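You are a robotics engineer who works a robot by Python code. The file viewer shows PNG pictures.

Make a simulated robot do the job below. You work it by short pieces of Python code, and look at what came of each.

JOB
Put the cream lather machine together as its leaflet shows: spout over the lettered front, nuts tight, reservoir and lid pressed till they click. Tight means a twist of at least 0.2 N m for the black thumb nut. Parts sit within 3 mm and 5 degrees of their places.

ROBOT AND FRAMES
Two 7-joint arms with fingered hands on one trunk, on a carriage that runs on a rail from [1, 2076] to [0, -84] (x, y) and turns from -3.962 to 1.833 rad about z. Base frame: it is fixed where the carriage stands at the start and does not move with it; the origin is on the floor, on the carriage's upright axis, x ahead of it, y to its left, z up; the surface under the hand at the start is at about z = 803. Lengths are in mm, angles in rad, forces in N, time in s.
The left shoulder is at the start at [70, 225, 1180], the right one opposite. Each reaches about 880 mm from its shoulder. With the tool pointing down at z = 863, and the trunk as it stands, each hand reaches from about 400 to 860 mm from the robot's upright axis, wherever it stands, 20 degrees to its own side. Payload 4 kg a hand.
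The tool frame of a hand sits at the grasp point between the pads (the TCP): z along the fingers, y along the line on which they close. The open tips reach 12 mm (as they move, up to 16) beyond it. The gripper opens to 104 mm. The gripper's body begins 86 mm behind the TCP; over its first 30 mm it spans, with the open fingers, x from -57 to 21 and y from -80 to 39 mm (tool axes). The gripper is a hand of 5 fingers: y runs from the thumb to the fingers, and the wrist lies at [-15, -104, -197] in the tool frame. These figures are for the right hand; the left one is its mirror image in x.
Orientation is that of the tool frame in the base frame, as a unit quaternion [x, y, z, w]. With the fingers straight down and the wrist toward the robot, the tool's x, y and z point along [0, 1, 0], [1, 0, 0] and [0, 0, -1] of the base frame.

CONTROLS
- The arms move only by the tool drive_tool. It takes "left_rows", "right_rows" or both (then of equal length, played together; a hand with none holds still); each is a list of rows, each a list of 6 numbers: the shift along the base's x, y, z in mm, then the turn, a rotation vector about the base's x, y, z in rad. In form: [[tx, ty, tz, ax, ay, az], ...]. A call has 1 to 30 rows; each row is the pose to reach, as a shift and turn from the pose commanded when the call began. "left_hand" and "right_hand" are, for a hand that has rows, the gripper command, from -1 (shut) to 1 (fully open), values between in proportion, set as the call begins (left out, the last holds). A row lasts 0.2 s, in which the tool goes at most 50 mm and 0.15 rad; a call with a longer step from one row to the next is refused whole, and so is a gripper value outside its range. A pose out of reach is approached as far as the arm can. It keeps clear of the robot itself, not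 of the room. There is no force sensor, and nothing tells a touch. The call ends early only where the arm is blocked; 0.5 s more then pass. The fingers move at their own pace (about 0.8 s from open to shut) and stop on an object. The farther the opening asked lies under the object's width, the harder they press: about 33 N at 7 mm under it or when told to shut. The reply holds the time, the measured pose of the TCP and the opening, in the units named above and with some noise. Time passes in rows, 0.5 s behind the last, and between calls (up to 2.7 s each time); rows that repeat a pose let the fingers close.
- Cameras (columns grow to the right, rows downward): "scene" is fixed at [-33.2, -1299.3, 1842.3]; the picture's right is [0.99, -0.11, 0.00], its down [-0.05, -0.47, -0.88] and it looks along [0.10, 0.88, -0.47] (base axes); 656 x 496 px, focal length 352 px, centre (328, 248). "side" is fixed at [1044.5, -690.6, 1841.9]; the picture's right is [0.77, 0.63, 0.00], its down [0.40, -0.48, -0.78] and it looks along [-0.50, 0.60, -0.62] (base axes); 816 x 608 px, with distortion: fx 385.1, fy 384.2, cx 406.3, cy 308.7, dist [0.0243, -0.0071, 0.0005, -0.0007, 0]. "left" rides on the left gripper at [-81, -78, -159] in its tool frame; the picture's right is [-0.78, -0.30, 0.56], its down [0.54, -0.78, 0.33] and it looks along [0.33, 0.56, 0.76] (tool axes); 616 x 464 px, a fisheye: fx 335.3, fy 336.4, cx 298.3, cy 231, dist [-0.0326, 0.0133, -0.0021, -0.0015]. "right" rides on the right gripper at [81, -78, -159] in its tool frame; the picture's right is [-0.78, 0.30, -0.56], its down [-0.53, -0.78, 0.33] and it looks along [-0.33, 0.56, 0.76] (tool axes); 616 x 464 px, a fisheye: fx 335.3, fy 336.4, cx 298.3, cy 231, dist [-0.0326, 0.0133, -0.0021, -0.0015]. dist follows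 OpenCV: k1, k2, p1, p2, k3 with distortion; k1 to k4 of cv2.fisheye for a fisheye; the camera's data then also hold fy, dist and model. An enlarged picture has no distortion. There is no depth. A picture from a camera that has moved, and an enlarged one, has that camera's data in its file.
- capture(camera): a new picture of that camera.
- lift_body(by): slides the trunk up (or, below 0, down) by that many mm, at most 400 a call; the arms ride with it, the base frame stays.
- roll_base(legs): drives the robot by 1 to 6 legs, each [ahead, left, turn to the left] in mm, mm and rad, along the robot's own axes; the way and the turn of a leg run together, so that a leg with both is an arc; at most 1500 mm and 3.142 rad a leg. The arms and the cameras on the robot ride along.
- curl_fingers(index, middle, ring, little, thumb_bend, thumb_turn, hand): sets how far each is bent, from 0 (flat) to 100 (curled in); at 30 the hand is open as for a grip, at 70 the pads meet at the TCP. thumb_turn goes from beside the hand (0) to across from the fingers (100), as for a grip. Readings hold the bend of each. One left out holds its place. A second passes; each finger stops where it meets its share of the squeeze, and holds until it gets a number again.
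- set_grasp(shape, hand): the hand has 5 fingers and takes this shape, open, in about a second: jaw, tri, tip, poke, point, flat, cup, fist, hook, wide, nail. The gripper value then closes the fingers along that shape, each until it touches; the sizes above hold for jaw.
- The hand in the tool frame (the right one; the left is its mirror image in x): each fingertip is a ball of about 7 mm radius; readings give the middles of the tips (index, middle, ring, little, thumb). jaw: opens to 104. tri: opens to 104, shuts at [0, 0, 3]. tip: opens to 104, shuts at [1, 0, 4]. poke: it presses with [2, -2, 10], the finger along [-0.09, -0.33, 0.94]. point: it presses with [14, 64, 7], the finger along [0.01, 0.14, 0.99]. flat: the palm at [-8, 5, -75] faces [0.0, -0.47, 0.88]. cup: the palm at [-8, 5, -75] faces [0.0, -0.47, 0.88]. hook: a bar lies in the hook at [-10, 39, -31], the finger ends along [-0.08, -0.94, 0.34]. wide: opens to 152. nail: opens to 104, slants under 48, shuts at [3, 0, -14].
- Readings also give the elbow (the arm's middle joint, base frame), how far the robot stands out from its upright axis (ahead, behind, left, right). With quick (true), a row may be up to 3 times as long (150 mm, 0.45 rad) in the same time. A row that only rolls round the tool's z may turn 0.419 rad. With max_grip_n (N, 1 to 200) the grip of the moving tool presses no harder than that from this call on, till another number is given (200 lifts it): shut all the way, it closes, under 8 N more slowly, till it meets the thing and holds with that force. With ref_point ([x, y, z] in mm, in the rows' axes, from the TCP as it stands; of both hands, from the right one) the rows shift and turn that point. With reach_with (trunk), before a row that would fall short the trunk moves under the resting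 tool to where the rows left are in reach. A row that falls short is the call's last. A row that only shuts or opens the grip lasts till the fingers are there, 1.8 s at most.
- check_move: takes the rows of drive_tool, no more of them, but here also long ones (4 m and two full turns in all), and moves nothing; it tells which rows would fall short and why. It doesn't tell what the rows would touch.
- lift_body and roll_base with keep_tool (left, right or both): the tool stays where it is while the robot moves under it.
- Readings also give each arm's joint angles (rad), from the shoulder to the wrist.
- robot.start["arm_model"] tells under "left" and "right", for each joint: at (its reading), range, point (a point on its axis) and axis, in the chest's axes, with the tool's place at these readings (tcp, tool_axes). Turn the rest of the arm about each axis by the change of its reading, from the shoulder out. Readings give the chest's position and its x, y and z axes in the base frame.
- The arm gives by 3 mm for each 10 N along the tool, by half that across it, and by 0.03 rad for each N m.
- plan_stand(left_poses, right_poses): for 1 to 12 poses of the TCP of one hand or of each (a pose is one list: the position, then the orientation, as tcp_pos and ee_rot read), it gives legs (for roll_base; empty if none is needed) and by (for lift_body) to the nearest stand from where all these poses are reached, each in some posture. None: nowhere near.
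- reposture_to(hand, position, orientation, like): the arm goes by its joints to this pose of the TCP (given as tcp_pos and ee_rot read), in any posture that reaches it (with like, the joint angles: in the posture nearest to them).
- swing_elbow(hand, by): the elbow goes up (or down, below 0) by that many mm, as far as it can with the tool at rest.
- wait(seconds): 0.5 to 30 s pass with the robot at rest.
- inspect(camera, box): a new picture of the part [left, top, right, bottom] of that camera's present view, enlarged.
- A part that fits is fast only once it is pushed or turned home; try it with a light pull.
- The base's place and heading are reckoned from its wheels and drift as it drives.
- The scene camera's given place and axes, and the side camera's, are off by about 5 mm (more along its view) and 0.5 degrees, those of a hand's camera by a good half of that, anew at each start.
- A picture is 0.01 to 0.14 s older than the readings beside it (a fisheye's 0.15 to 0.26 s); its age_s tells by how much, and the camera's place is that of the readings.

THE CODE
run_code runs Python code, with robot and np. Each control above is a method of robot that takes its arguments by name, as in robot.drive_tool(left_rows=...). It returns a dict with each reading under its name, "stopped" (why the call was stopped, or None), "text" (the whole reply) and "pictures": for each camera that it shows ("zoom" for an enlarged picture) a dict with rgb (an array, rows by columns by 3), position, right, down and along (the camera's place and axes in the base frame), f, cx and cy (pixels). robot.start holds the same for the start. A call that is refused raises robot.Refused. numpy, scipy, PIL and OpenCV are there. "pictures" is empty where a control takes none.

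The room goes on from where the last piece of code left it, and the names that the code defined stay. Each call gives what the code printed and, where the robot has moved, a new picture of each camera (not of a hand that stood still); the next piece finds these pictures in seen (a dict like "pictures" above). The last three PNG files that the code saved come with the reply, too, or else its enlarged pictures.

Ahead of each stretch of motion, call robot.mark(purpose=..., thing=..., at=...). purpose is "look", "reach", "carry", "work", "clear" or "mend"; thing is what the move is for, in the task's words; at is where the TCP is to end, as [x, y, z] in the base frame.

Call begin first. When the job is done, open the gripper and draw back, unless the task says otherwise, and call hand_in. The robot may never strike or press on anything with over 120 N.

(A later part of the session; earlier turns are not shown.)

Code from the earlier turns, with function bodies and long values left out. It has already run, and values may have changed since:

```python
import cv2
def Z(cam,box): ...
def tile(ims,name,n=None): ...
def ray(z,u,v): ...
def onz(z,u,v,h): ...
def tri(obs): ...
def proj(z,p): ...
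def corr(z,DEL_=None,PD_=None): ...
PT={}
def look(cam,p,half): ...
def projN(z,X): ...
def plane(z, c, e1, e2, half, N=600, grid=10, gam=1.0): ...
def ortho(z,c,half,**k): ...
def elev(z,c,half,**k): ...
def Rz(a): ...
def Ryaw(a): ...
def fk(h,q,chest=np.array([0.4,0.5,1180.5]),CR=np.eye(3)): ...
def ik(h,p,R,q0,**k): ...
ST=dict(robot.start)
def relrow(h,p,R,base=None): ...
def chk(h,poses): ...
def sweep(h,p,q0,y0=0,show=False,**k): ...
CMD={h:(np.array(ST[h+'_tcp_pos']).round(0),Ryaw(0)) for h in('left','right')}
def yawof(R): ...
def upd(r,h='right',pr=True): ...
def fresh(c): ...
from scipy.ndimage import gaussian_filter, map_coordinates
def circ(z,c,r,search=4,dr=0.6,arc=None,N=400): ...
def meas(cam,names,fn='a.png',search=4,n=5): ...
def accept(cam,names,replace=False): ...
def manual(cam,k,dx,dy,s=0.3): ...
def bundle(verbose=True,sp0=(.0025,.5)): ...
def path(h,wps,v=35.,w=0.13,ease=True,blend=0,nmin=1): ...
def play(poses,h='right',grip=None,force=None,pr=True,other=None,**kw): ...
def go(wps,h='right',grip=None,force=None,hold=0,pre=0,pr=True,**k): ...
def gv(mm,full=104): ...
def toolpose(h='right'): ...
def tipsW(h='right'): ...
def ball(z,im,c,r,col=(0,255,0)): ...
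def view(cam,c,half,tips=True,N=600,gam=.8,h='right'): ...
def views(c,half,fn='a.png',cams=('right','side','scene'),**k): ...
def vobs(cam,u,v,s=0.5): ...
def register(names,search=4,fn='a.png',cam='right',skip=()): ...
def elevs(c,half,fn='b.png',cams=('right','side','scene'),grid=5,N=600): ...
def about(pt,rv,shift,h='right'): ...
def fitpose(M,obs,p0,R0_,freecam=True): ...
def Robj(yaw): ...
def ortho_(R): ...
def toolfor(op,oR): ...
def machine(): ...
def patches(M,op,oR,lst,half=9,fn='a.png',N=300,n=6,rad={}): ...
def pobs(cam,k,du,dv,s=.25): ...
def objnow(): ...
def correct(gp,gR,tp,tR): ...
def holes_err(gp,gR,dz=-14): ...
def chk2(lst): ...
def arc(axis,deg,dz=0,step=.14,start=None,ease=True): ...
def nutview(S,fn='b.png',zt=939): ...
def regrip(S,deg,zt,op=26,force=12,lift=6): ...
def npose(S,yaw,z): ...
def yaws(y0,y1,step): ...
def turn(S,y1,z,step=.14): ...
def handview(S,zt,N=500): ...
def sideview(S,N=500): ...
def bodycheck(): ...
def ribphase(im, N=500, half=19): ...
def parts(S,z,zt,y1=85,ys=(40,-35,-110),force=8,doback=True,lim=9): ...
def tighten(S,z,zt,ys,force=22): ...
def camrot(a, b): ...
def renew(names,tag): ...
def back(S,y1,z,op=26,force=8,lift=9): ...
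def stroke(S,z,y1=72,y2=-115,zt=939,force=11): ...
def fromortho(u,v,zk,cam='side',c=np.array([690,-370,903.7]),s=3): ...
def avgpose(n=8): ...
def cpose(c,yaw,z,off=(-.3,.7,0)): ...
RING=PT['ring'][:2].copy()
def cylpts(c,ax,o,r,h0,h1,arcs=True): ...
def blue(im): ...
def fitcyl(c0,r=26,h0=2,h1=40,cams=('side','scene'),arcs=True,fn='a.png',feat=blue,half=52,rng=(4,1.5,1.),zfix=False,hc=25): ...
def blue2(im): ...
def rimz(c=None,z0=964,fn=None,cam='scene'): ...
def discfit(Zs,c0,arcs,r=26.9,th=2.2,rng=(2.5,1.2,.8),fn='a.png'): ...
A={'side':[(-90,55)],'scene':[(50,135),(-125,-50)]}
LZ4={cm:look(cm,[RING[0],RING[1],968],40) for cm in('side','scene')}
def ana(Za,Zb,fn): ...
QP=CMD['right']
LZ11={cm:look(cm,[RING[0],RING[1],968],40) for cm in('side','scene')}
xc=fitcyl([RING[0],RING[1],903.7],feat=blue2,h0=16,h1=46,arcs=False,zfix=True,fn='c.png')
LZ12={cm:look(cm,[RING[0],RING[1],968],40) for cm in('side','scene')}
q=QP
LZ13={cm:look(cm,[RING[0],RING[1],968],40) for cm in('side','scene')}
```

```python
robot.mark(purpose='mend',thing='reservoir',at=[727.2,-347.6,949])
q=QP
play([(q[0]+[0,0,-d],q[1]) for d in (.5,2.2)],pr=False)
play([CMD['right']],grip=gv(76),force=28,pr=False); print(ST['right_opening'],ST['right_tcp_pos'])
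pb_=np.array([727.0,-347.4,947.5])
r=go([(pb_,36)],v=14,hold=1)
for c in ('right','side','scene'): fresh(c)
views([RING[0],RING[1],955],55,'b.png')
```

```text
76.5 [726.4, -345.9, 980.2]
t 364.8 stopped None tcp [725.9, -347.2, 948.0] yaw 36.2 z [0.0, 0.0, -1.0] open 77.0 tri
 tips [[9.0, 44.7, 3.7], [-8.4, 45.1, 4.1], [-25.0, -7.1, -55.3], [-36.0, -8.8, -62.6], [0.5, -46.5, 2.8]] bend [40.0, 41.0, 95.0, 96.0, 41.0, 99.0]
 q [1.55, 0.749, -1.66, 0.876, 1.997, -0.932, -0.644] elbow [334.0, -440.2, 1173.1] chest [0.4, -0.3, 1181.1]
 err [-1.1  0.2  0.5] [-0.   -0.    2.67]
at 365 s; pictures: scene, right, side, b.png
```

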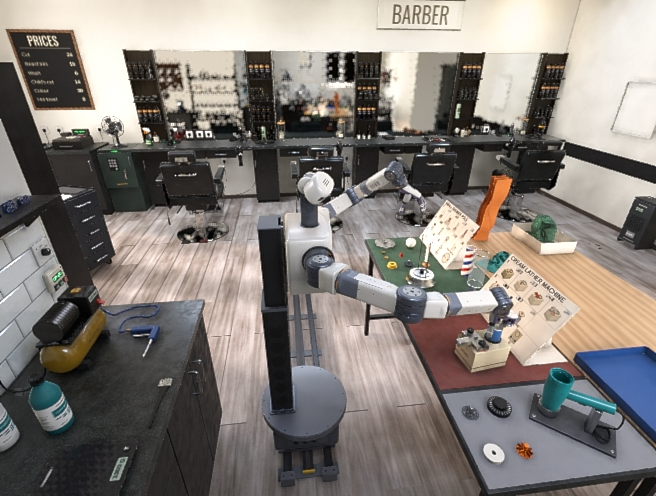

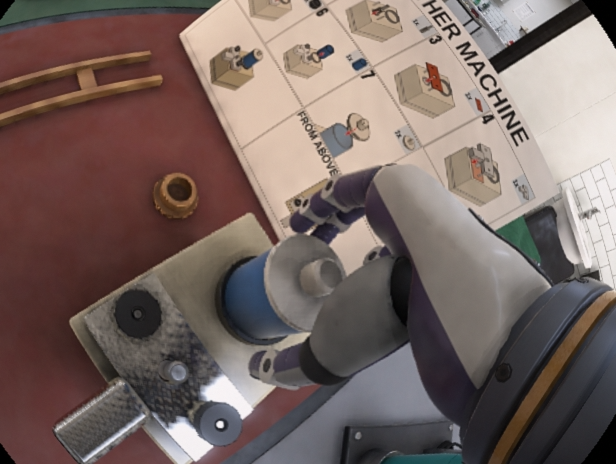

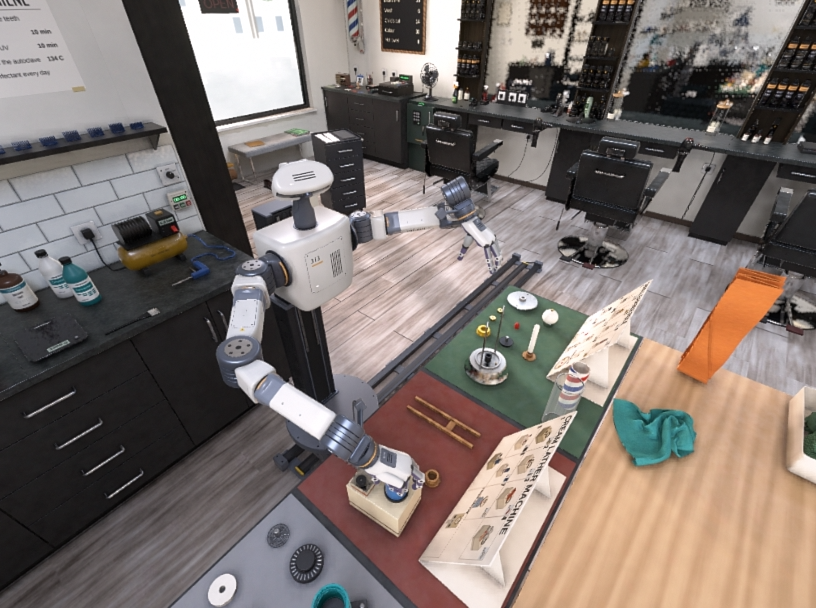

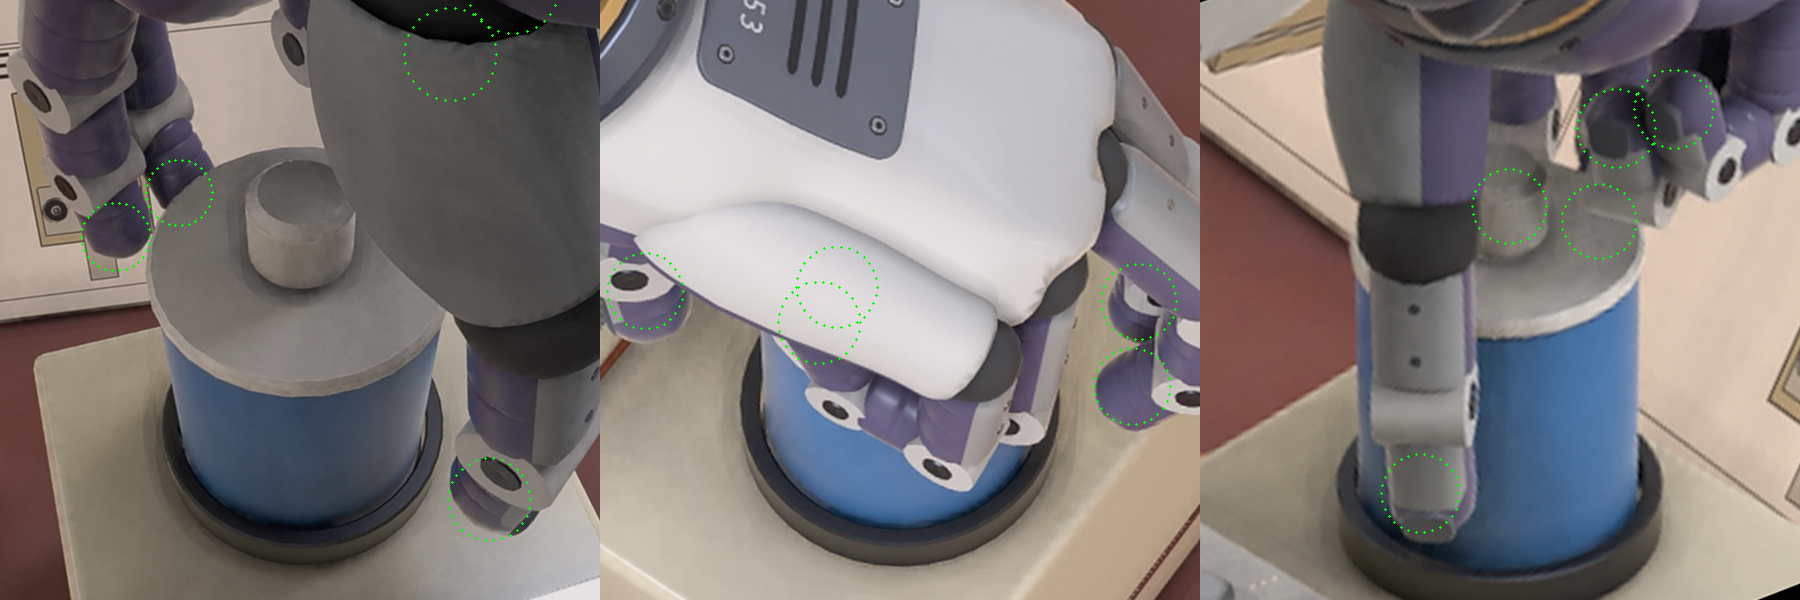

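```python
robot.mark(purpose='mend',thing='reservoir',at=[727.5,-347.4,946])
q=(pb_+[1.2,-.2,0],Ryaw(36))
play([q],grip=-1,force=28,pr=False); r=play([q],grip=-1,force=28)
def LZ():
    for c in ('right','side','scene'): fresh(c)
    return {cm:look(cm,[RING[0],RING[1],968],40) for cm in('side','scene')}
LZ14=LZ(); QB=q
robot.mark(purpose='work',thing='reservoir',at=[727.5,-347.4,945])
r=play([(q[0]+[0,0,-d],q[1]) for d in (2,4.5,7,9.5,11.5,11.5)])
LZ15=LZ()
ana(LZ4,LZ15,'a.png'); ana(LZ14,LZ15,'c.png')
elevs([RING[0],RING[1],925],40,'b.png',cams=('right','side','scene'),N=660,grid=5)
```

```text
t 366.3 stopped None tcp [729.2, -347.0, 948.6] yaw 36.2 z [0.0, 0.0, -1.0] open 47.4 tri
 tips [[9.3, 29.1, 3.8], [-10.0, 29.0, 4.3], [-25.0, -7.1, -55.3], [-36.0, -8.8, -62.6], [0.5, -35.0, 3.5]] bend [53.0, 53.0, 95.0, 96.0, 50.0, 100.0]
 q [1.548, 0.742, -1.656, 0.862, 1.998, -0.935, -0.649] elbow [332.5, -441.9, 1172.2] chest [0.4, -0.2, 1181.1]
 err [1.  0.6 1.1] [0.   0.   2.67]
t 367.8 stopped None tcp [729.0, -347.7, 945.8] yaw 35.9 z [0.006, -0.001, -1.0] open 38.6 tri
 tips [[10.2, 28.3, 4.3], [-9.0, 27.8, 3.7], [-25.5, -6.8, -65.3], [-36.1, -5.3, -69.7], [1.0, -31.2, 2.5]] bend [54.0, 55.0, 100.0, 100.0, 55.0, 100.0]
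 q [1.536, 0.74, -1.649, 0.857, 1.995, -0.925, -0.654] elbow [332.5, -437.7, 1171.0] chest [-2.0, 1.4, 1181.5]
 err [ 0.8 -0.1  9.8] [-0.94 -6.25 -1.8 ]
right right dir [-0.15 -0.99] px/mm 8.25
side right dir [0.74 0.68] px/mm 8.25
scene right dir [ 0.78 -0.62] px/mm 8.25
at 368 s; pictures: scene, right, side, a.png, c.png, b.png
```

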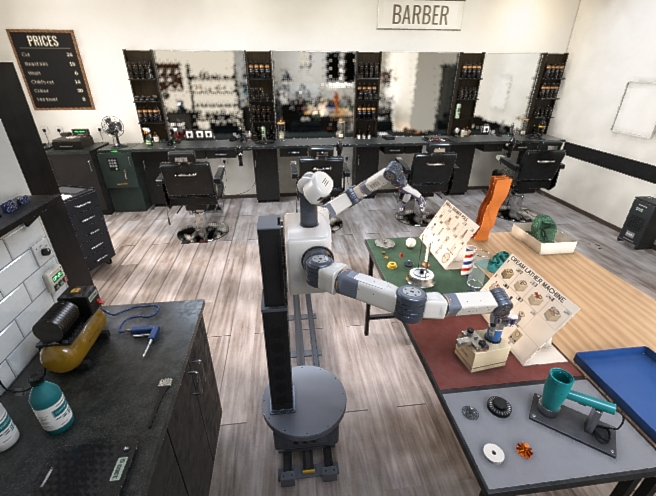

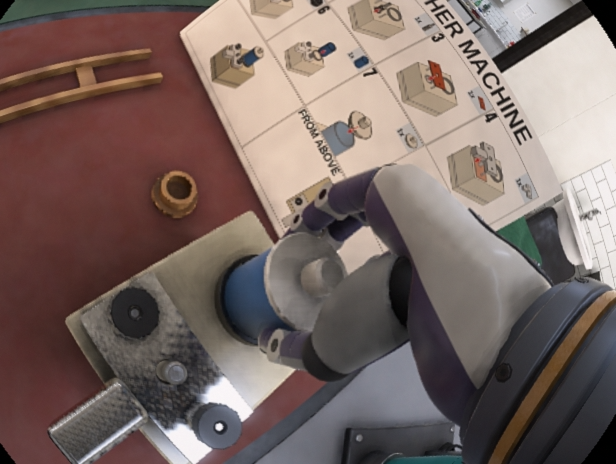

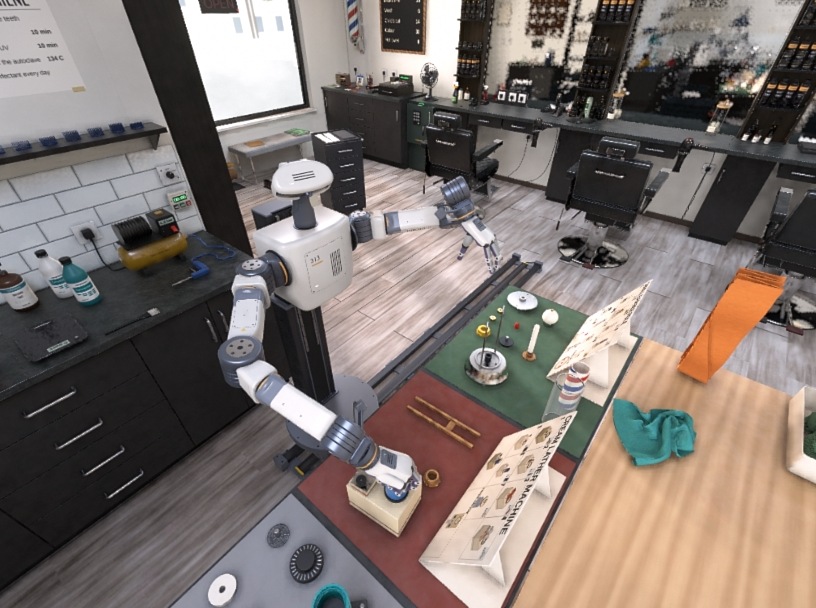

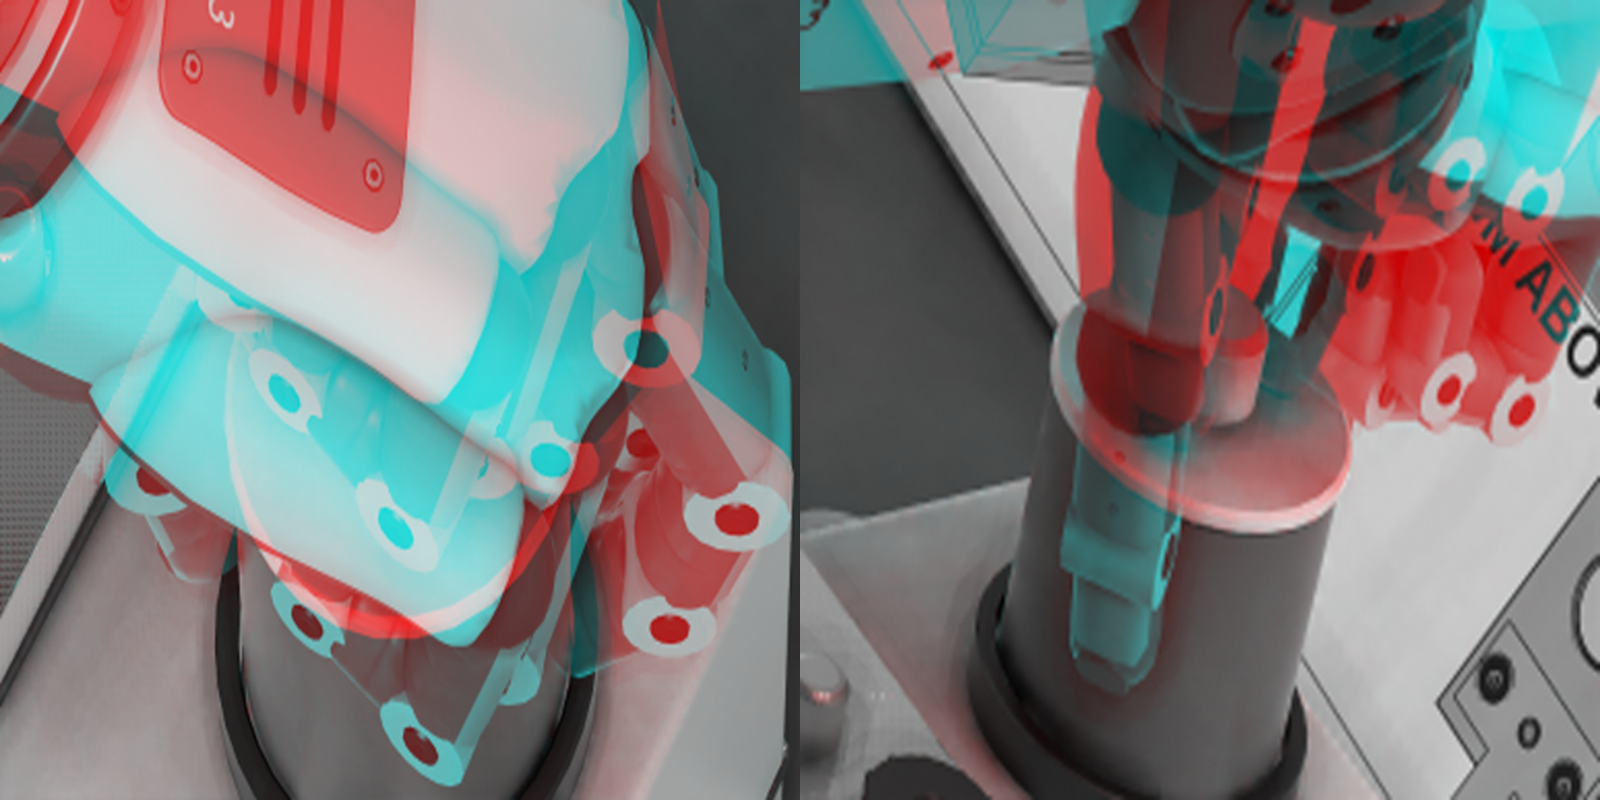

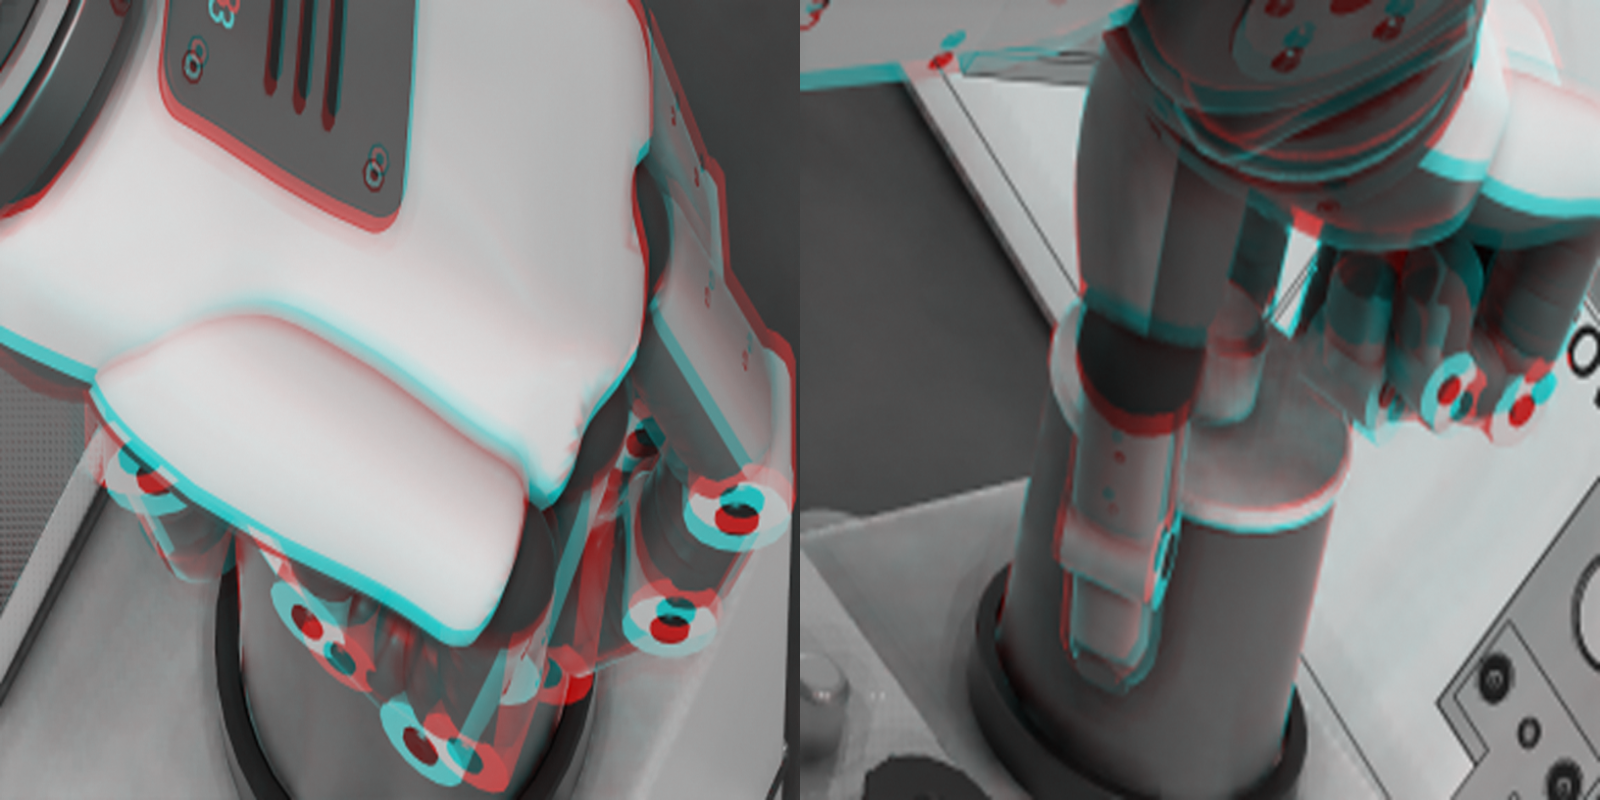

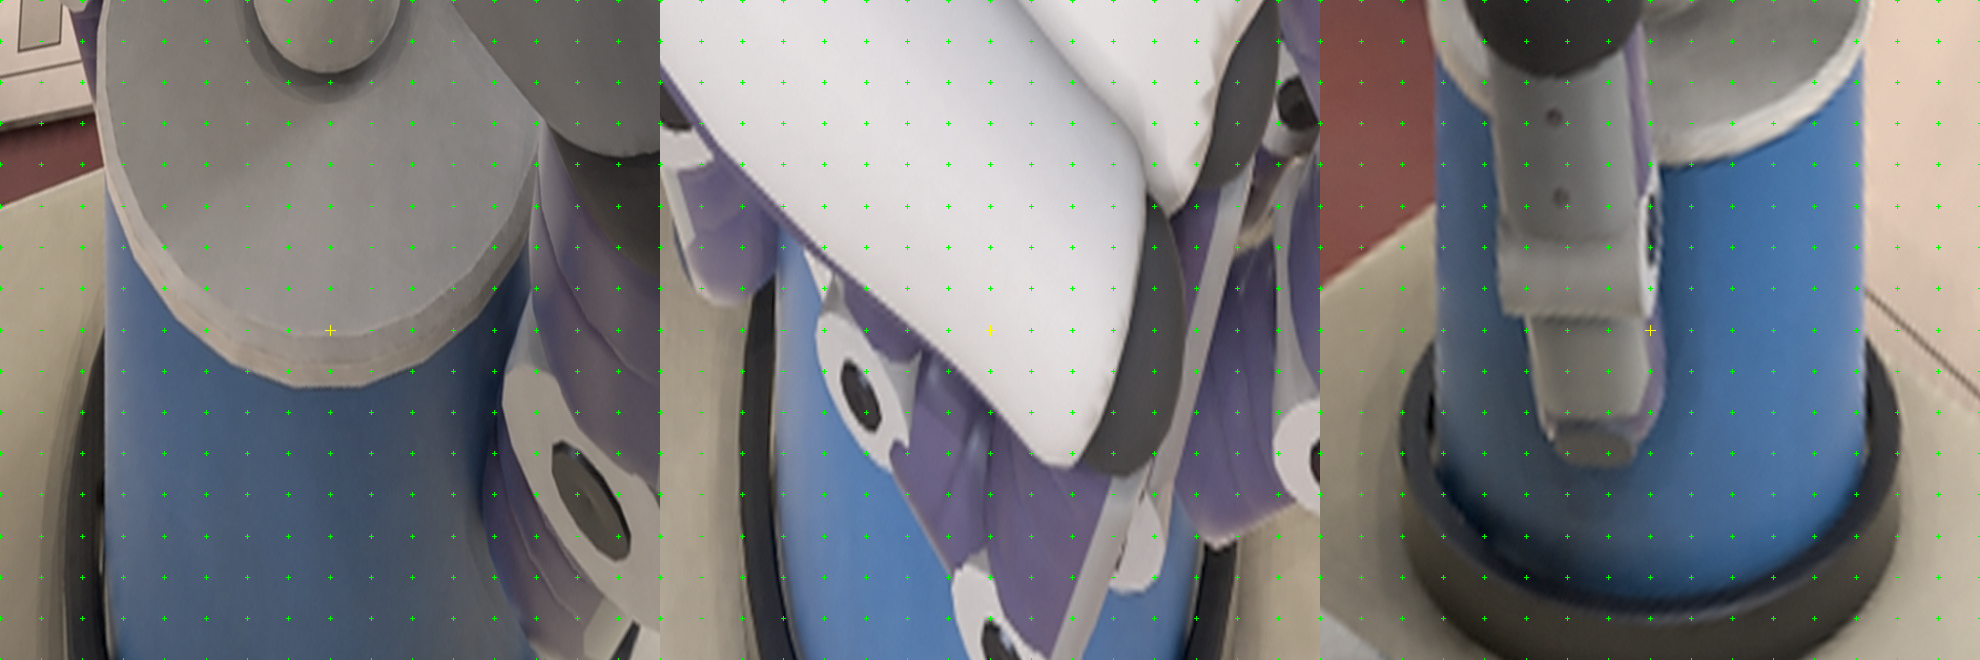

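```python
def edges(Zs):
    out=[]
    for cm,sg,hs in (('scene',1,(22,48)),('scene',-1,(28,48)),('side',-1,(13,24))):
        zc=corr(Zs[cm]); d=zc['position'][:2]-RING; d/=np.linalg.norm(d); s=np.array([-d[1],d[0]])*sg
        rs=np.arange(24.5,27.6,.05); H=np.linspace(*hs,40)
        F=gaussian_filter(blue2(Zs[cm]['rgb']),1) if cm=='scene' else gaussian_filter(Zs[cm]['rgb'].astype(float).sum(-1),1)
        pr=[map_coordinates(F,projN(zc,np.c_[np.tile(RING+r*s,(40,1)),903.7+H])[:,::-1].T,order=1).mean() for r in rs]
        g=-np.gradient(np.array(pr)); g=np.clip(g-.5*g.max(),0,None); out.append((g*rs).sum()/g.sum())
    return np.round(out,2).tolist()
for n in (2,3,4,5,6,11,12,14,15): print(n,edges(globals()['LZ%d'%n]) if n!=2 else '')
```

```text
2 
3 [25.9, 25.91, 26.0]
4 [25.9, 25.9, 25.99]
5 [26.3, 25.6, 26.29]
6 [25.76, 26.13, 26.25]
11 [26.07, 25.8, 25.61]
12 [26.0, 25.87, 25.61]
14 [25.46, 26.44, 26.24]
15 [25.9, 25.99, 26.0]
at 368 s; pictures: none, as the robot has not moved
```

```python
robot.mark(purpose='work',thing='reservoir',at=[728.5,-347.5,951])
q=QB
r=play([(q[0]+[0,0,-d],q[1]) for d in (9,6.5,4.5,3,1.5,0,-1.5,-3,-3)],grip=-1,force=2)
LZ16=LZ(); print(edges(LZ16))
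ana(LZ15,LZ16,'a.png')
views([RING[0],RING[1],950],45,'b.png',tips=False)
```

```text
t 369.8 stopped None tcp [728.7, -348.0, 948.1] yaw 36.3 z [-0.003, -0.001, -1.0] open 45.3 tri
 tips [[9.8, 28.9, 4.3], [-9.4, 28.7, 3.7], [-25.0, -5.4, -59.8], [-36.5, -6.7, -65.7], [-0.1, -33.1, 2.8]] bend [53.0, 53.0, 98.0, 99.0, 51.0, 100.0]
 q [1.543, 0.742, -1.644, 0.866, 1.986, -0.942, -0.648] elbow [331.6, -441.9, 1172.1] chest [1.2, -0.3, 1179.7]
 err [ 0.5 -0.4 -2.4] [-0.87  2.69  4.45]
[25.89, 25.99, 26.0]
at 370 s; pictures: scene, right, side, a.png, b.png
```

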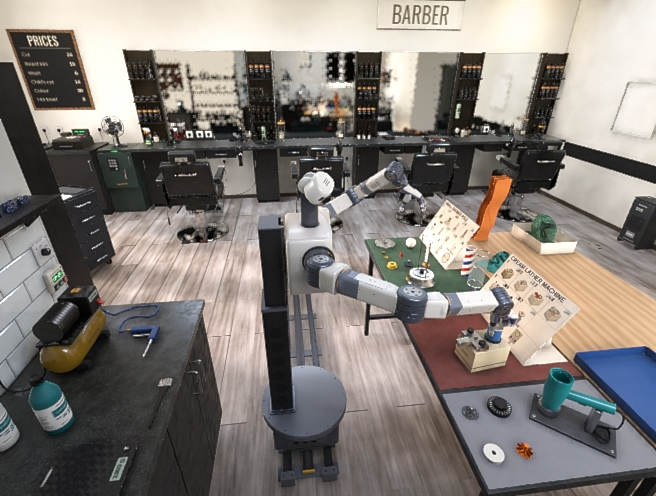

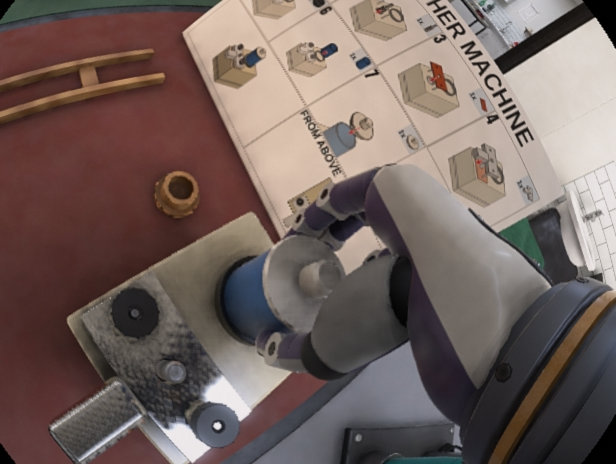

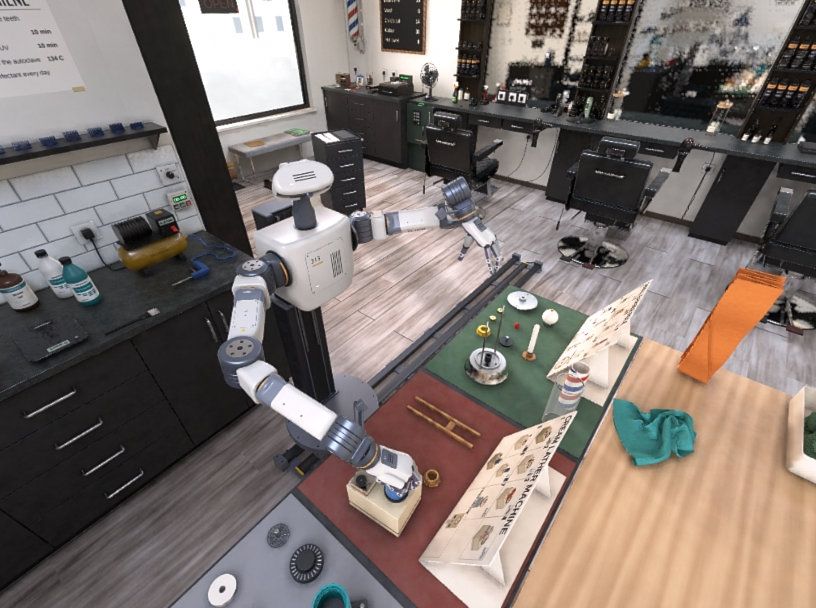

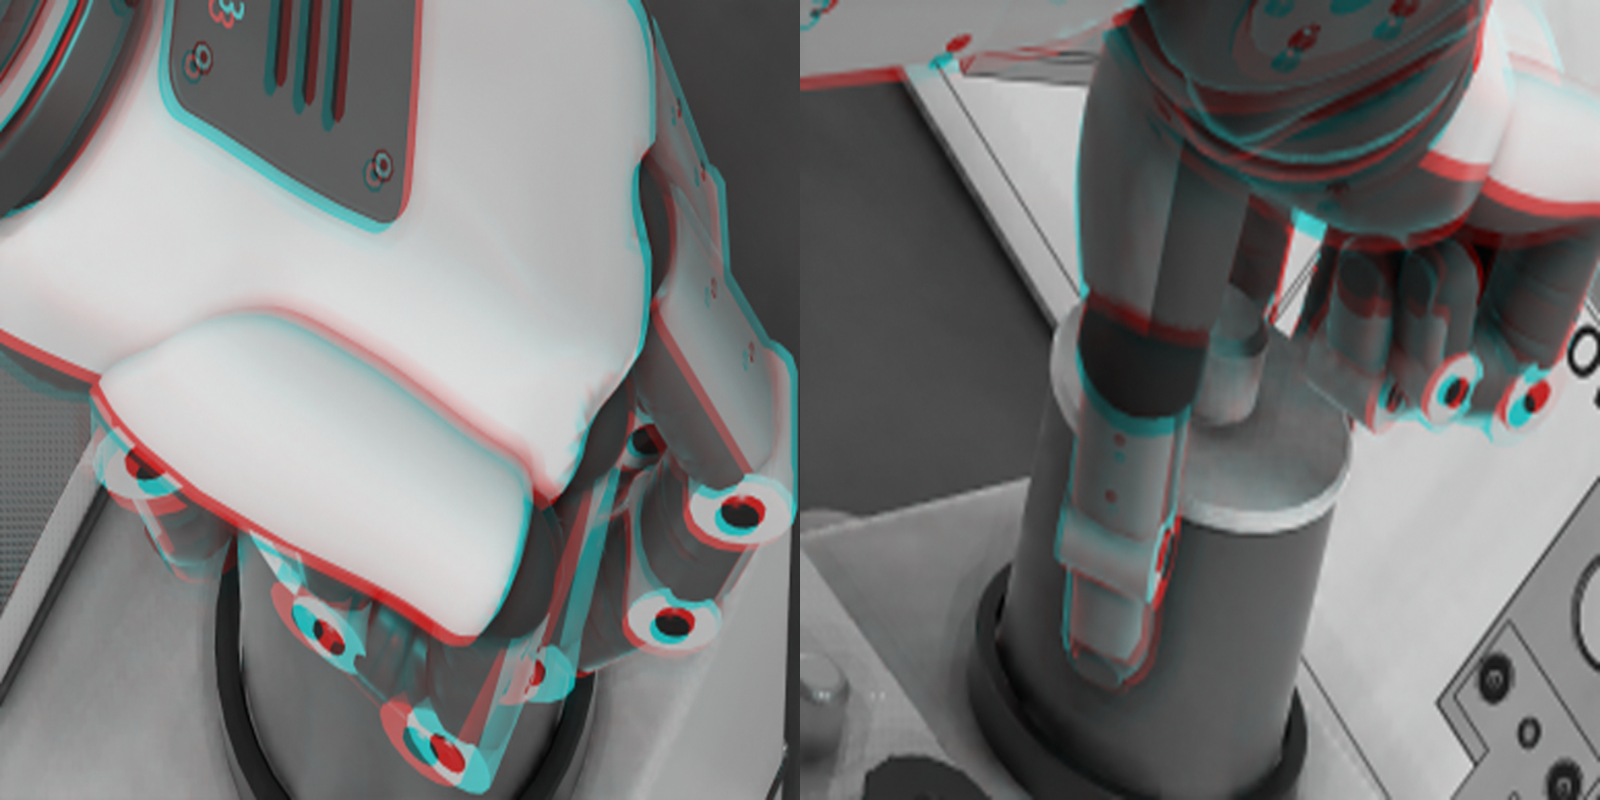

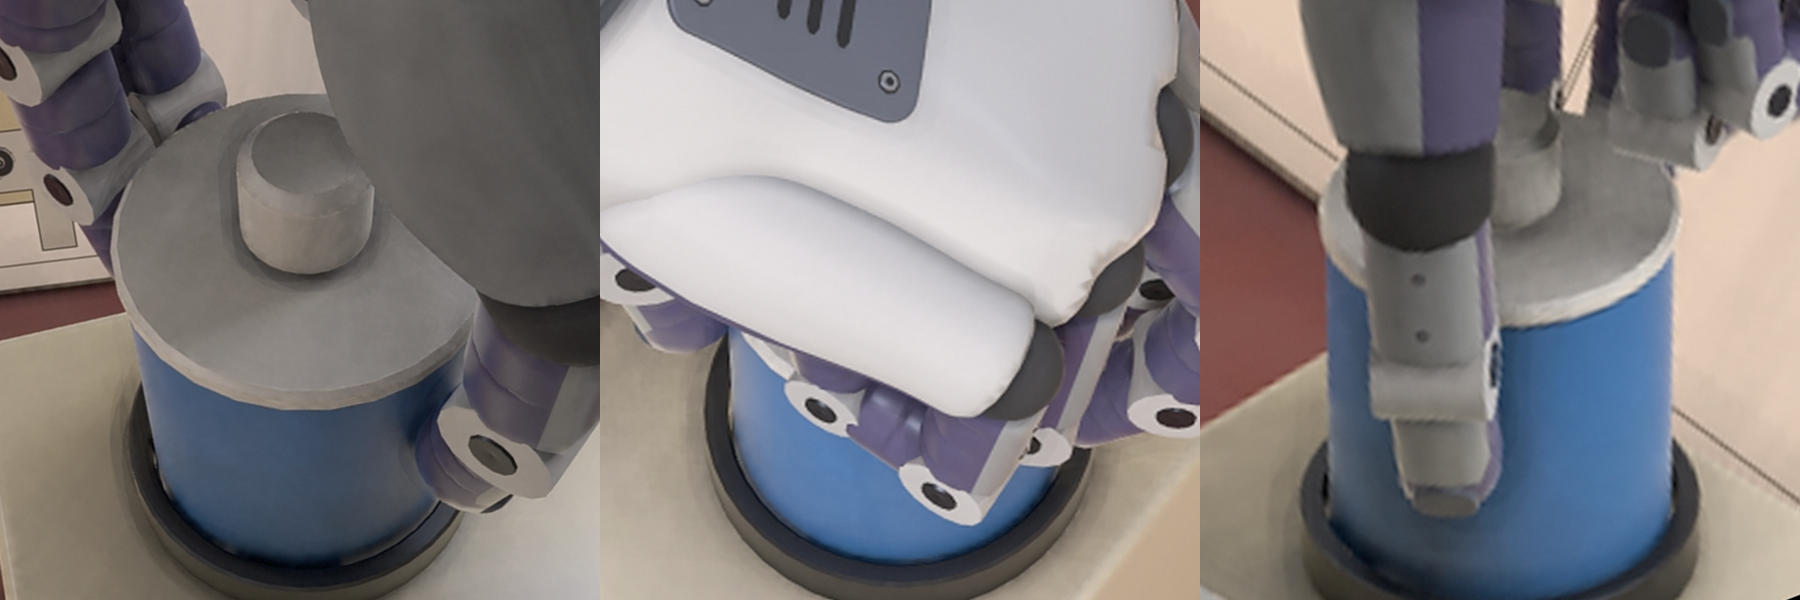

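```python
pe=np.array([600,-290,1090.])
robot.mark(purpose='clear',thing='reservoir',at=pe.tolist())
r=play([CMD['right']],grip=gv(84),force=200)
p=CMD['right'][0]
go([(p+[0,0,62],36),(p+[-35,12,100],30),(pe,15)],grip=1,v=34,blend=.7,hold=1)
LZ17=LZ(); print(edges(LZ17)); xl=discfit(LZ17,[RING[0],RING[1],965.6],A,fn='c.png')
ana(LZ4,LZ17,'c.png')
views([680,-352,905],115,'a.png',cams=('side','scene'),tips=False,N=900)
```

```text
t 371.3 stopped None tcp [728.8, -347.6, 950.6] yaw 36.0 z [0.0, 0.0, -1.0] open 86.9 tri
 tips [[8.7, 48.9, 4.5], [-9.0, 49.5, 4.4], [-24.5, -7.1, -54.5], [-37.3, -7.9, -62.1], [-0.1, -50.6, 3.1]] bend [37.0, 37.0, 95.0, 96.0, 37.0, 98.0]
 q [1.546, 0.745, -1.646, 0.869, 1.984, -0.942, -0.642] elbow [337.2, -440.5, 1174.6] chest [-0.2, 0.4, 1181.6]
 err [ 0.6 -0.   0.1] [ 0.    0.   -0.02]
t 373.6 stopped None tcp [600.5, -291.0, 1091.2] yaw 14.8 z [0.004, 0.002, -1.0] open 102.8 tri
 tips [[9.0, 56.9, 3.0], [-9.3, 58.4, 4.0], [-24.5, -7.1, -54.5], [-36.5, -7.7, -61.0], [-0.2, -59.5, 0.9]] bend [31.0, 30.0, 95.0, 96.0, 30.0, 97.0]
 q [2.021, 1.056, -1.843, 1.733, 1.532, -1.061, 0.459] elbow [237.0, -506.2, 1252.7] chest [-1.3, -0.6, 1180.1]
 err [ 0.5 -1.   1.2] [ 1.96 -4.02 -3.61]
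[25.9, 25.98, 25.98]
centre [ 727.64 -347.31  965.78] lean mrad [2.5  6.32] med 0.06
at 374 s; pictures: scene, right, side, c.png, a.png
```

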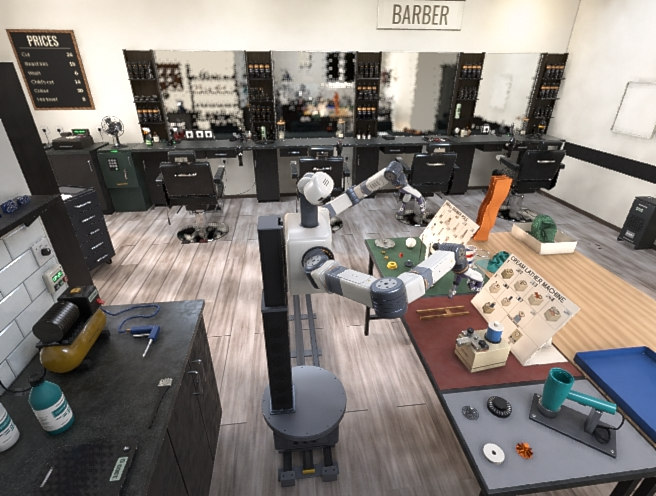

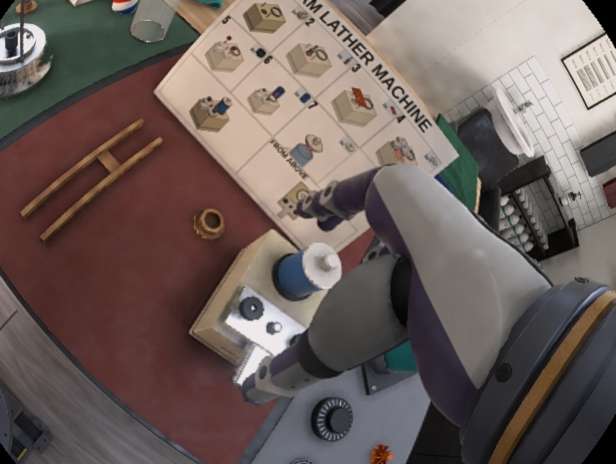

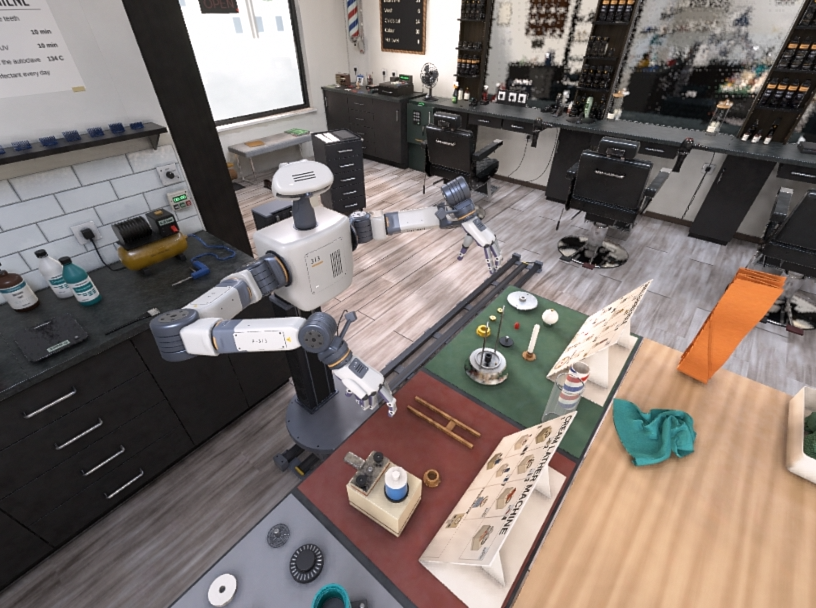

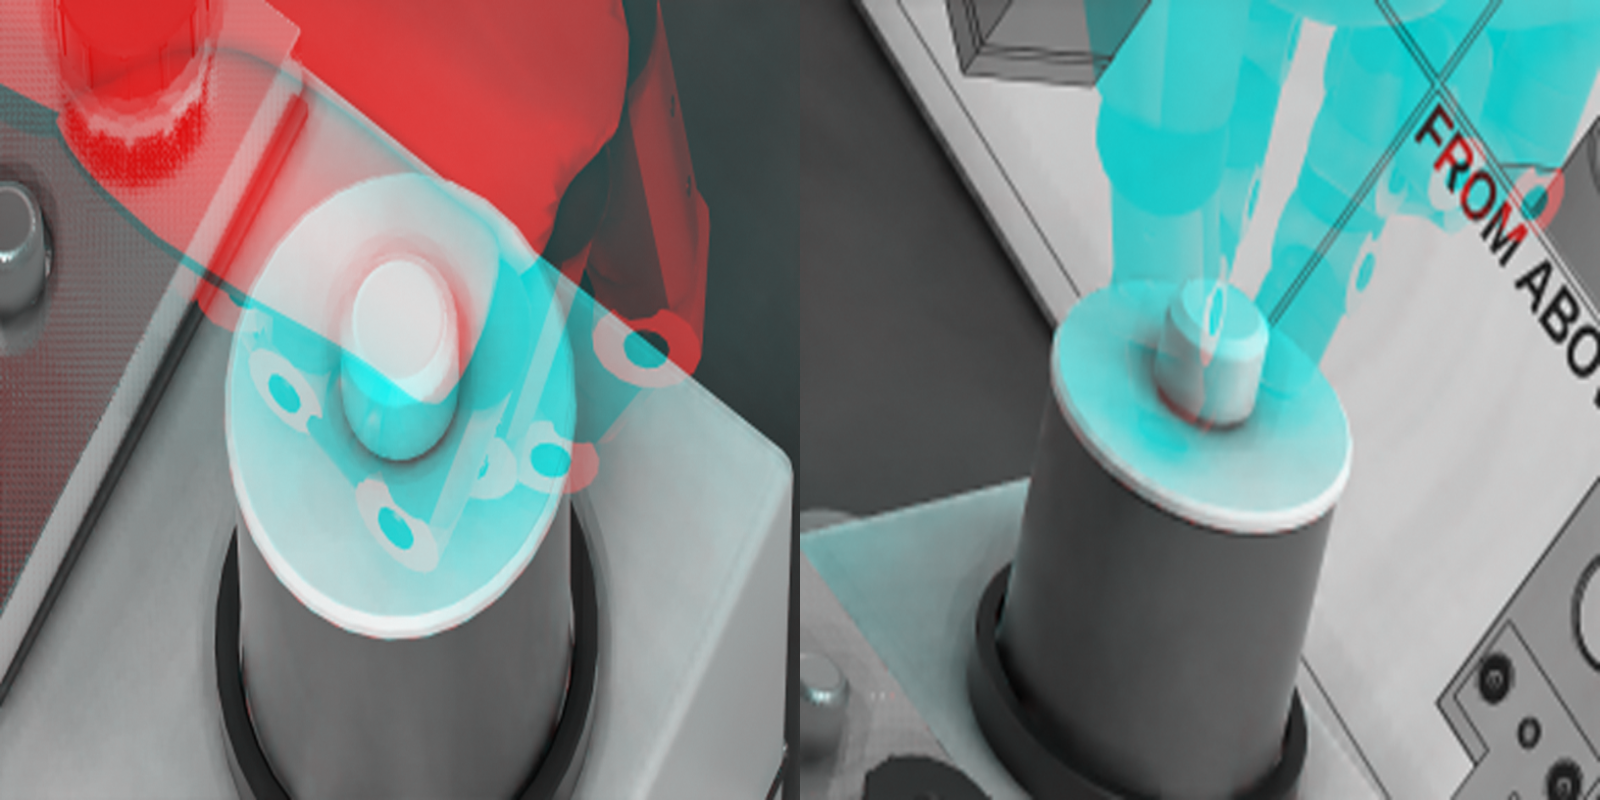

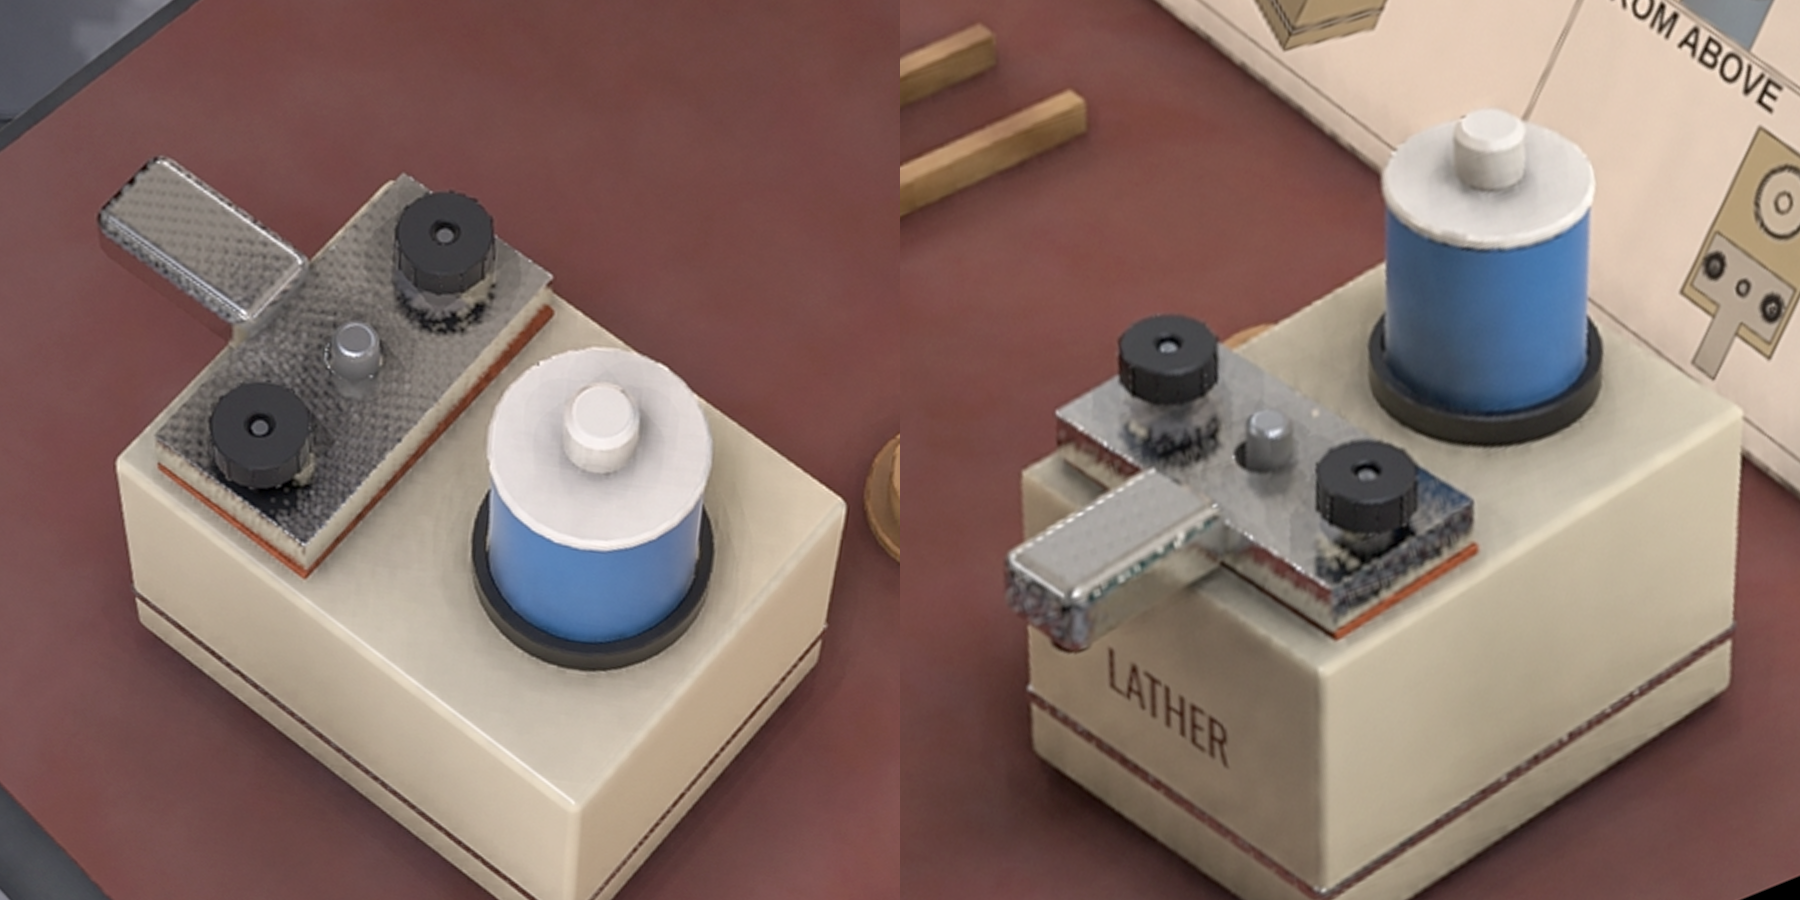

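```python
a=robot.start['pictures']['side']['rgb']; b=fresh('side')['rgb']
tile([cv2.resize(x[270:608,190:700],(918,608),interpolation=cv2.INTER_CUBIC) for x in(a,b)],'a.png')
meas('side',['stud1top','stud2top'],'c.png',search=3)
ims=[]
for k in('stud1top','stud2top'):
    c=PT[k]+[0,0,1.7]
    for cm in('side','scene'):
        z=look(cm,c,22); d=corr(z)['position']-c; a0=np.degrees(np.arctan2(-d[0],-d[1]))+180
        p,rr,im=circ(z,c,11.6,1.5,arc=(a0-80,a0+80),N=300); print(k,cm,(p-c)[:2],round(rr,2)); ims.append(im)
tile(ims,'c.png',4)
print('housing moved',np.linalg.norm((PT['stud1top']+PT['stud2top']+2*PT['ring']-PT['stud1top_0']-PT['stud2top_0']-2*PT['ring_0'])[:2]/4), machine()[1])
```

```text
stud1top [ 0.   -0.05] r 2.00; stud2top [-0.05 -0.05] r 2.00; 
stud1top side [ 0.2 -0.3] 12.4
stud1top scene [-0.25  0.  ] 11.9
stud2top side [-0.6  0.9] 11.7
stud2top scene [-0.25 -0.4 ] 12.2
housing moved 7.9743223965160075 7.3472833441173275
at 374 s; pictures: a.png, c.png
```

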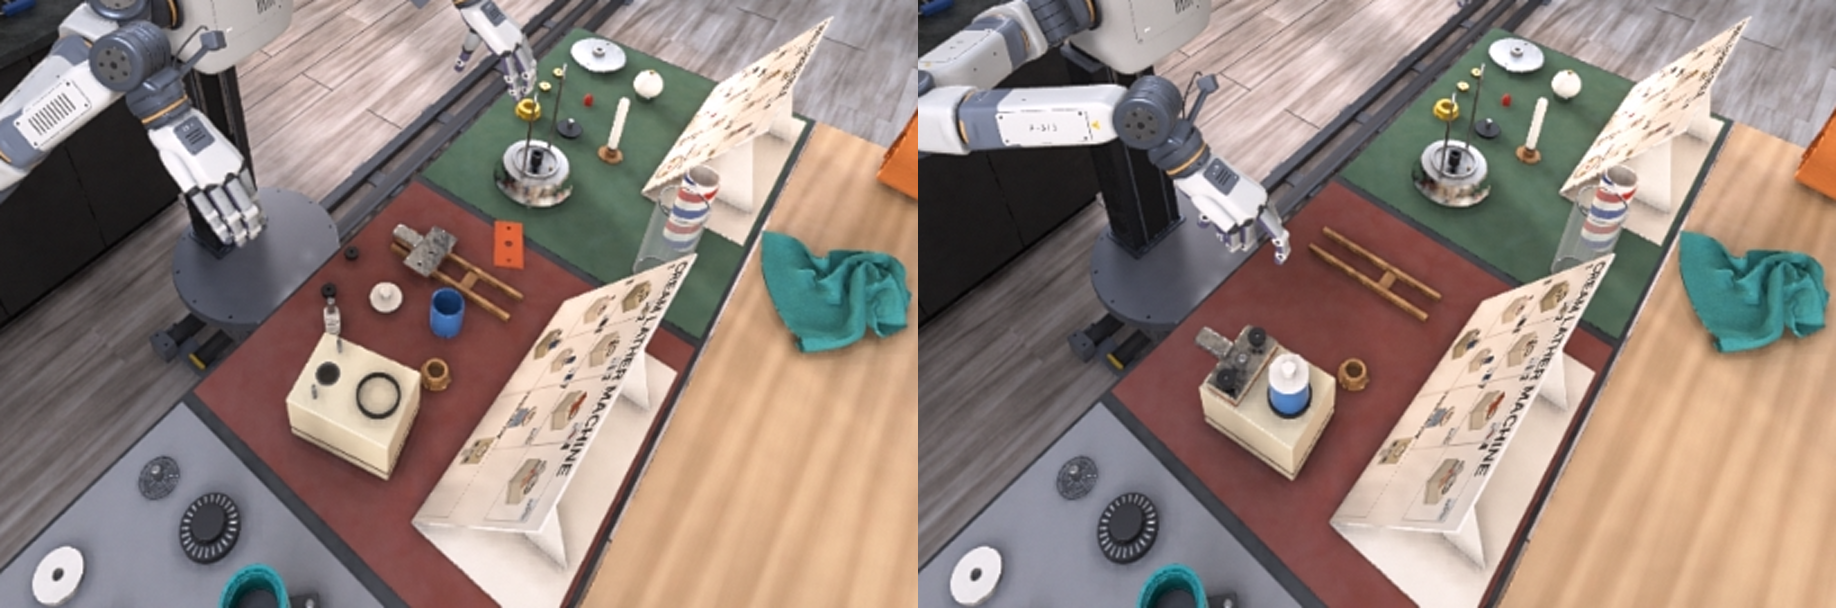

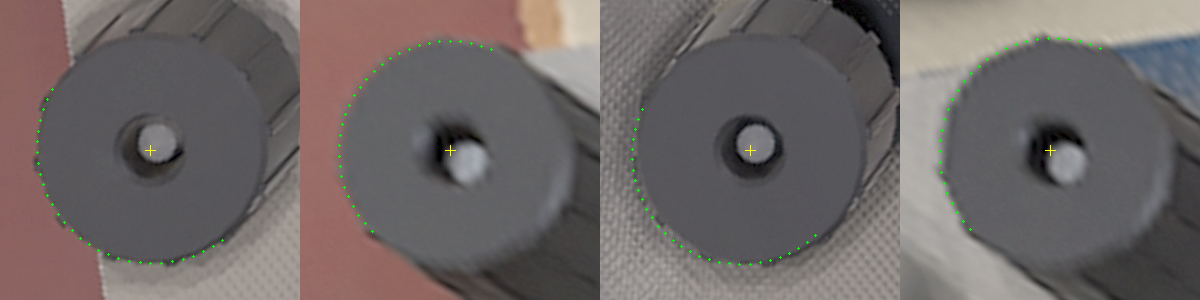

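Request:
hand_in()

```text
Handed in.
```

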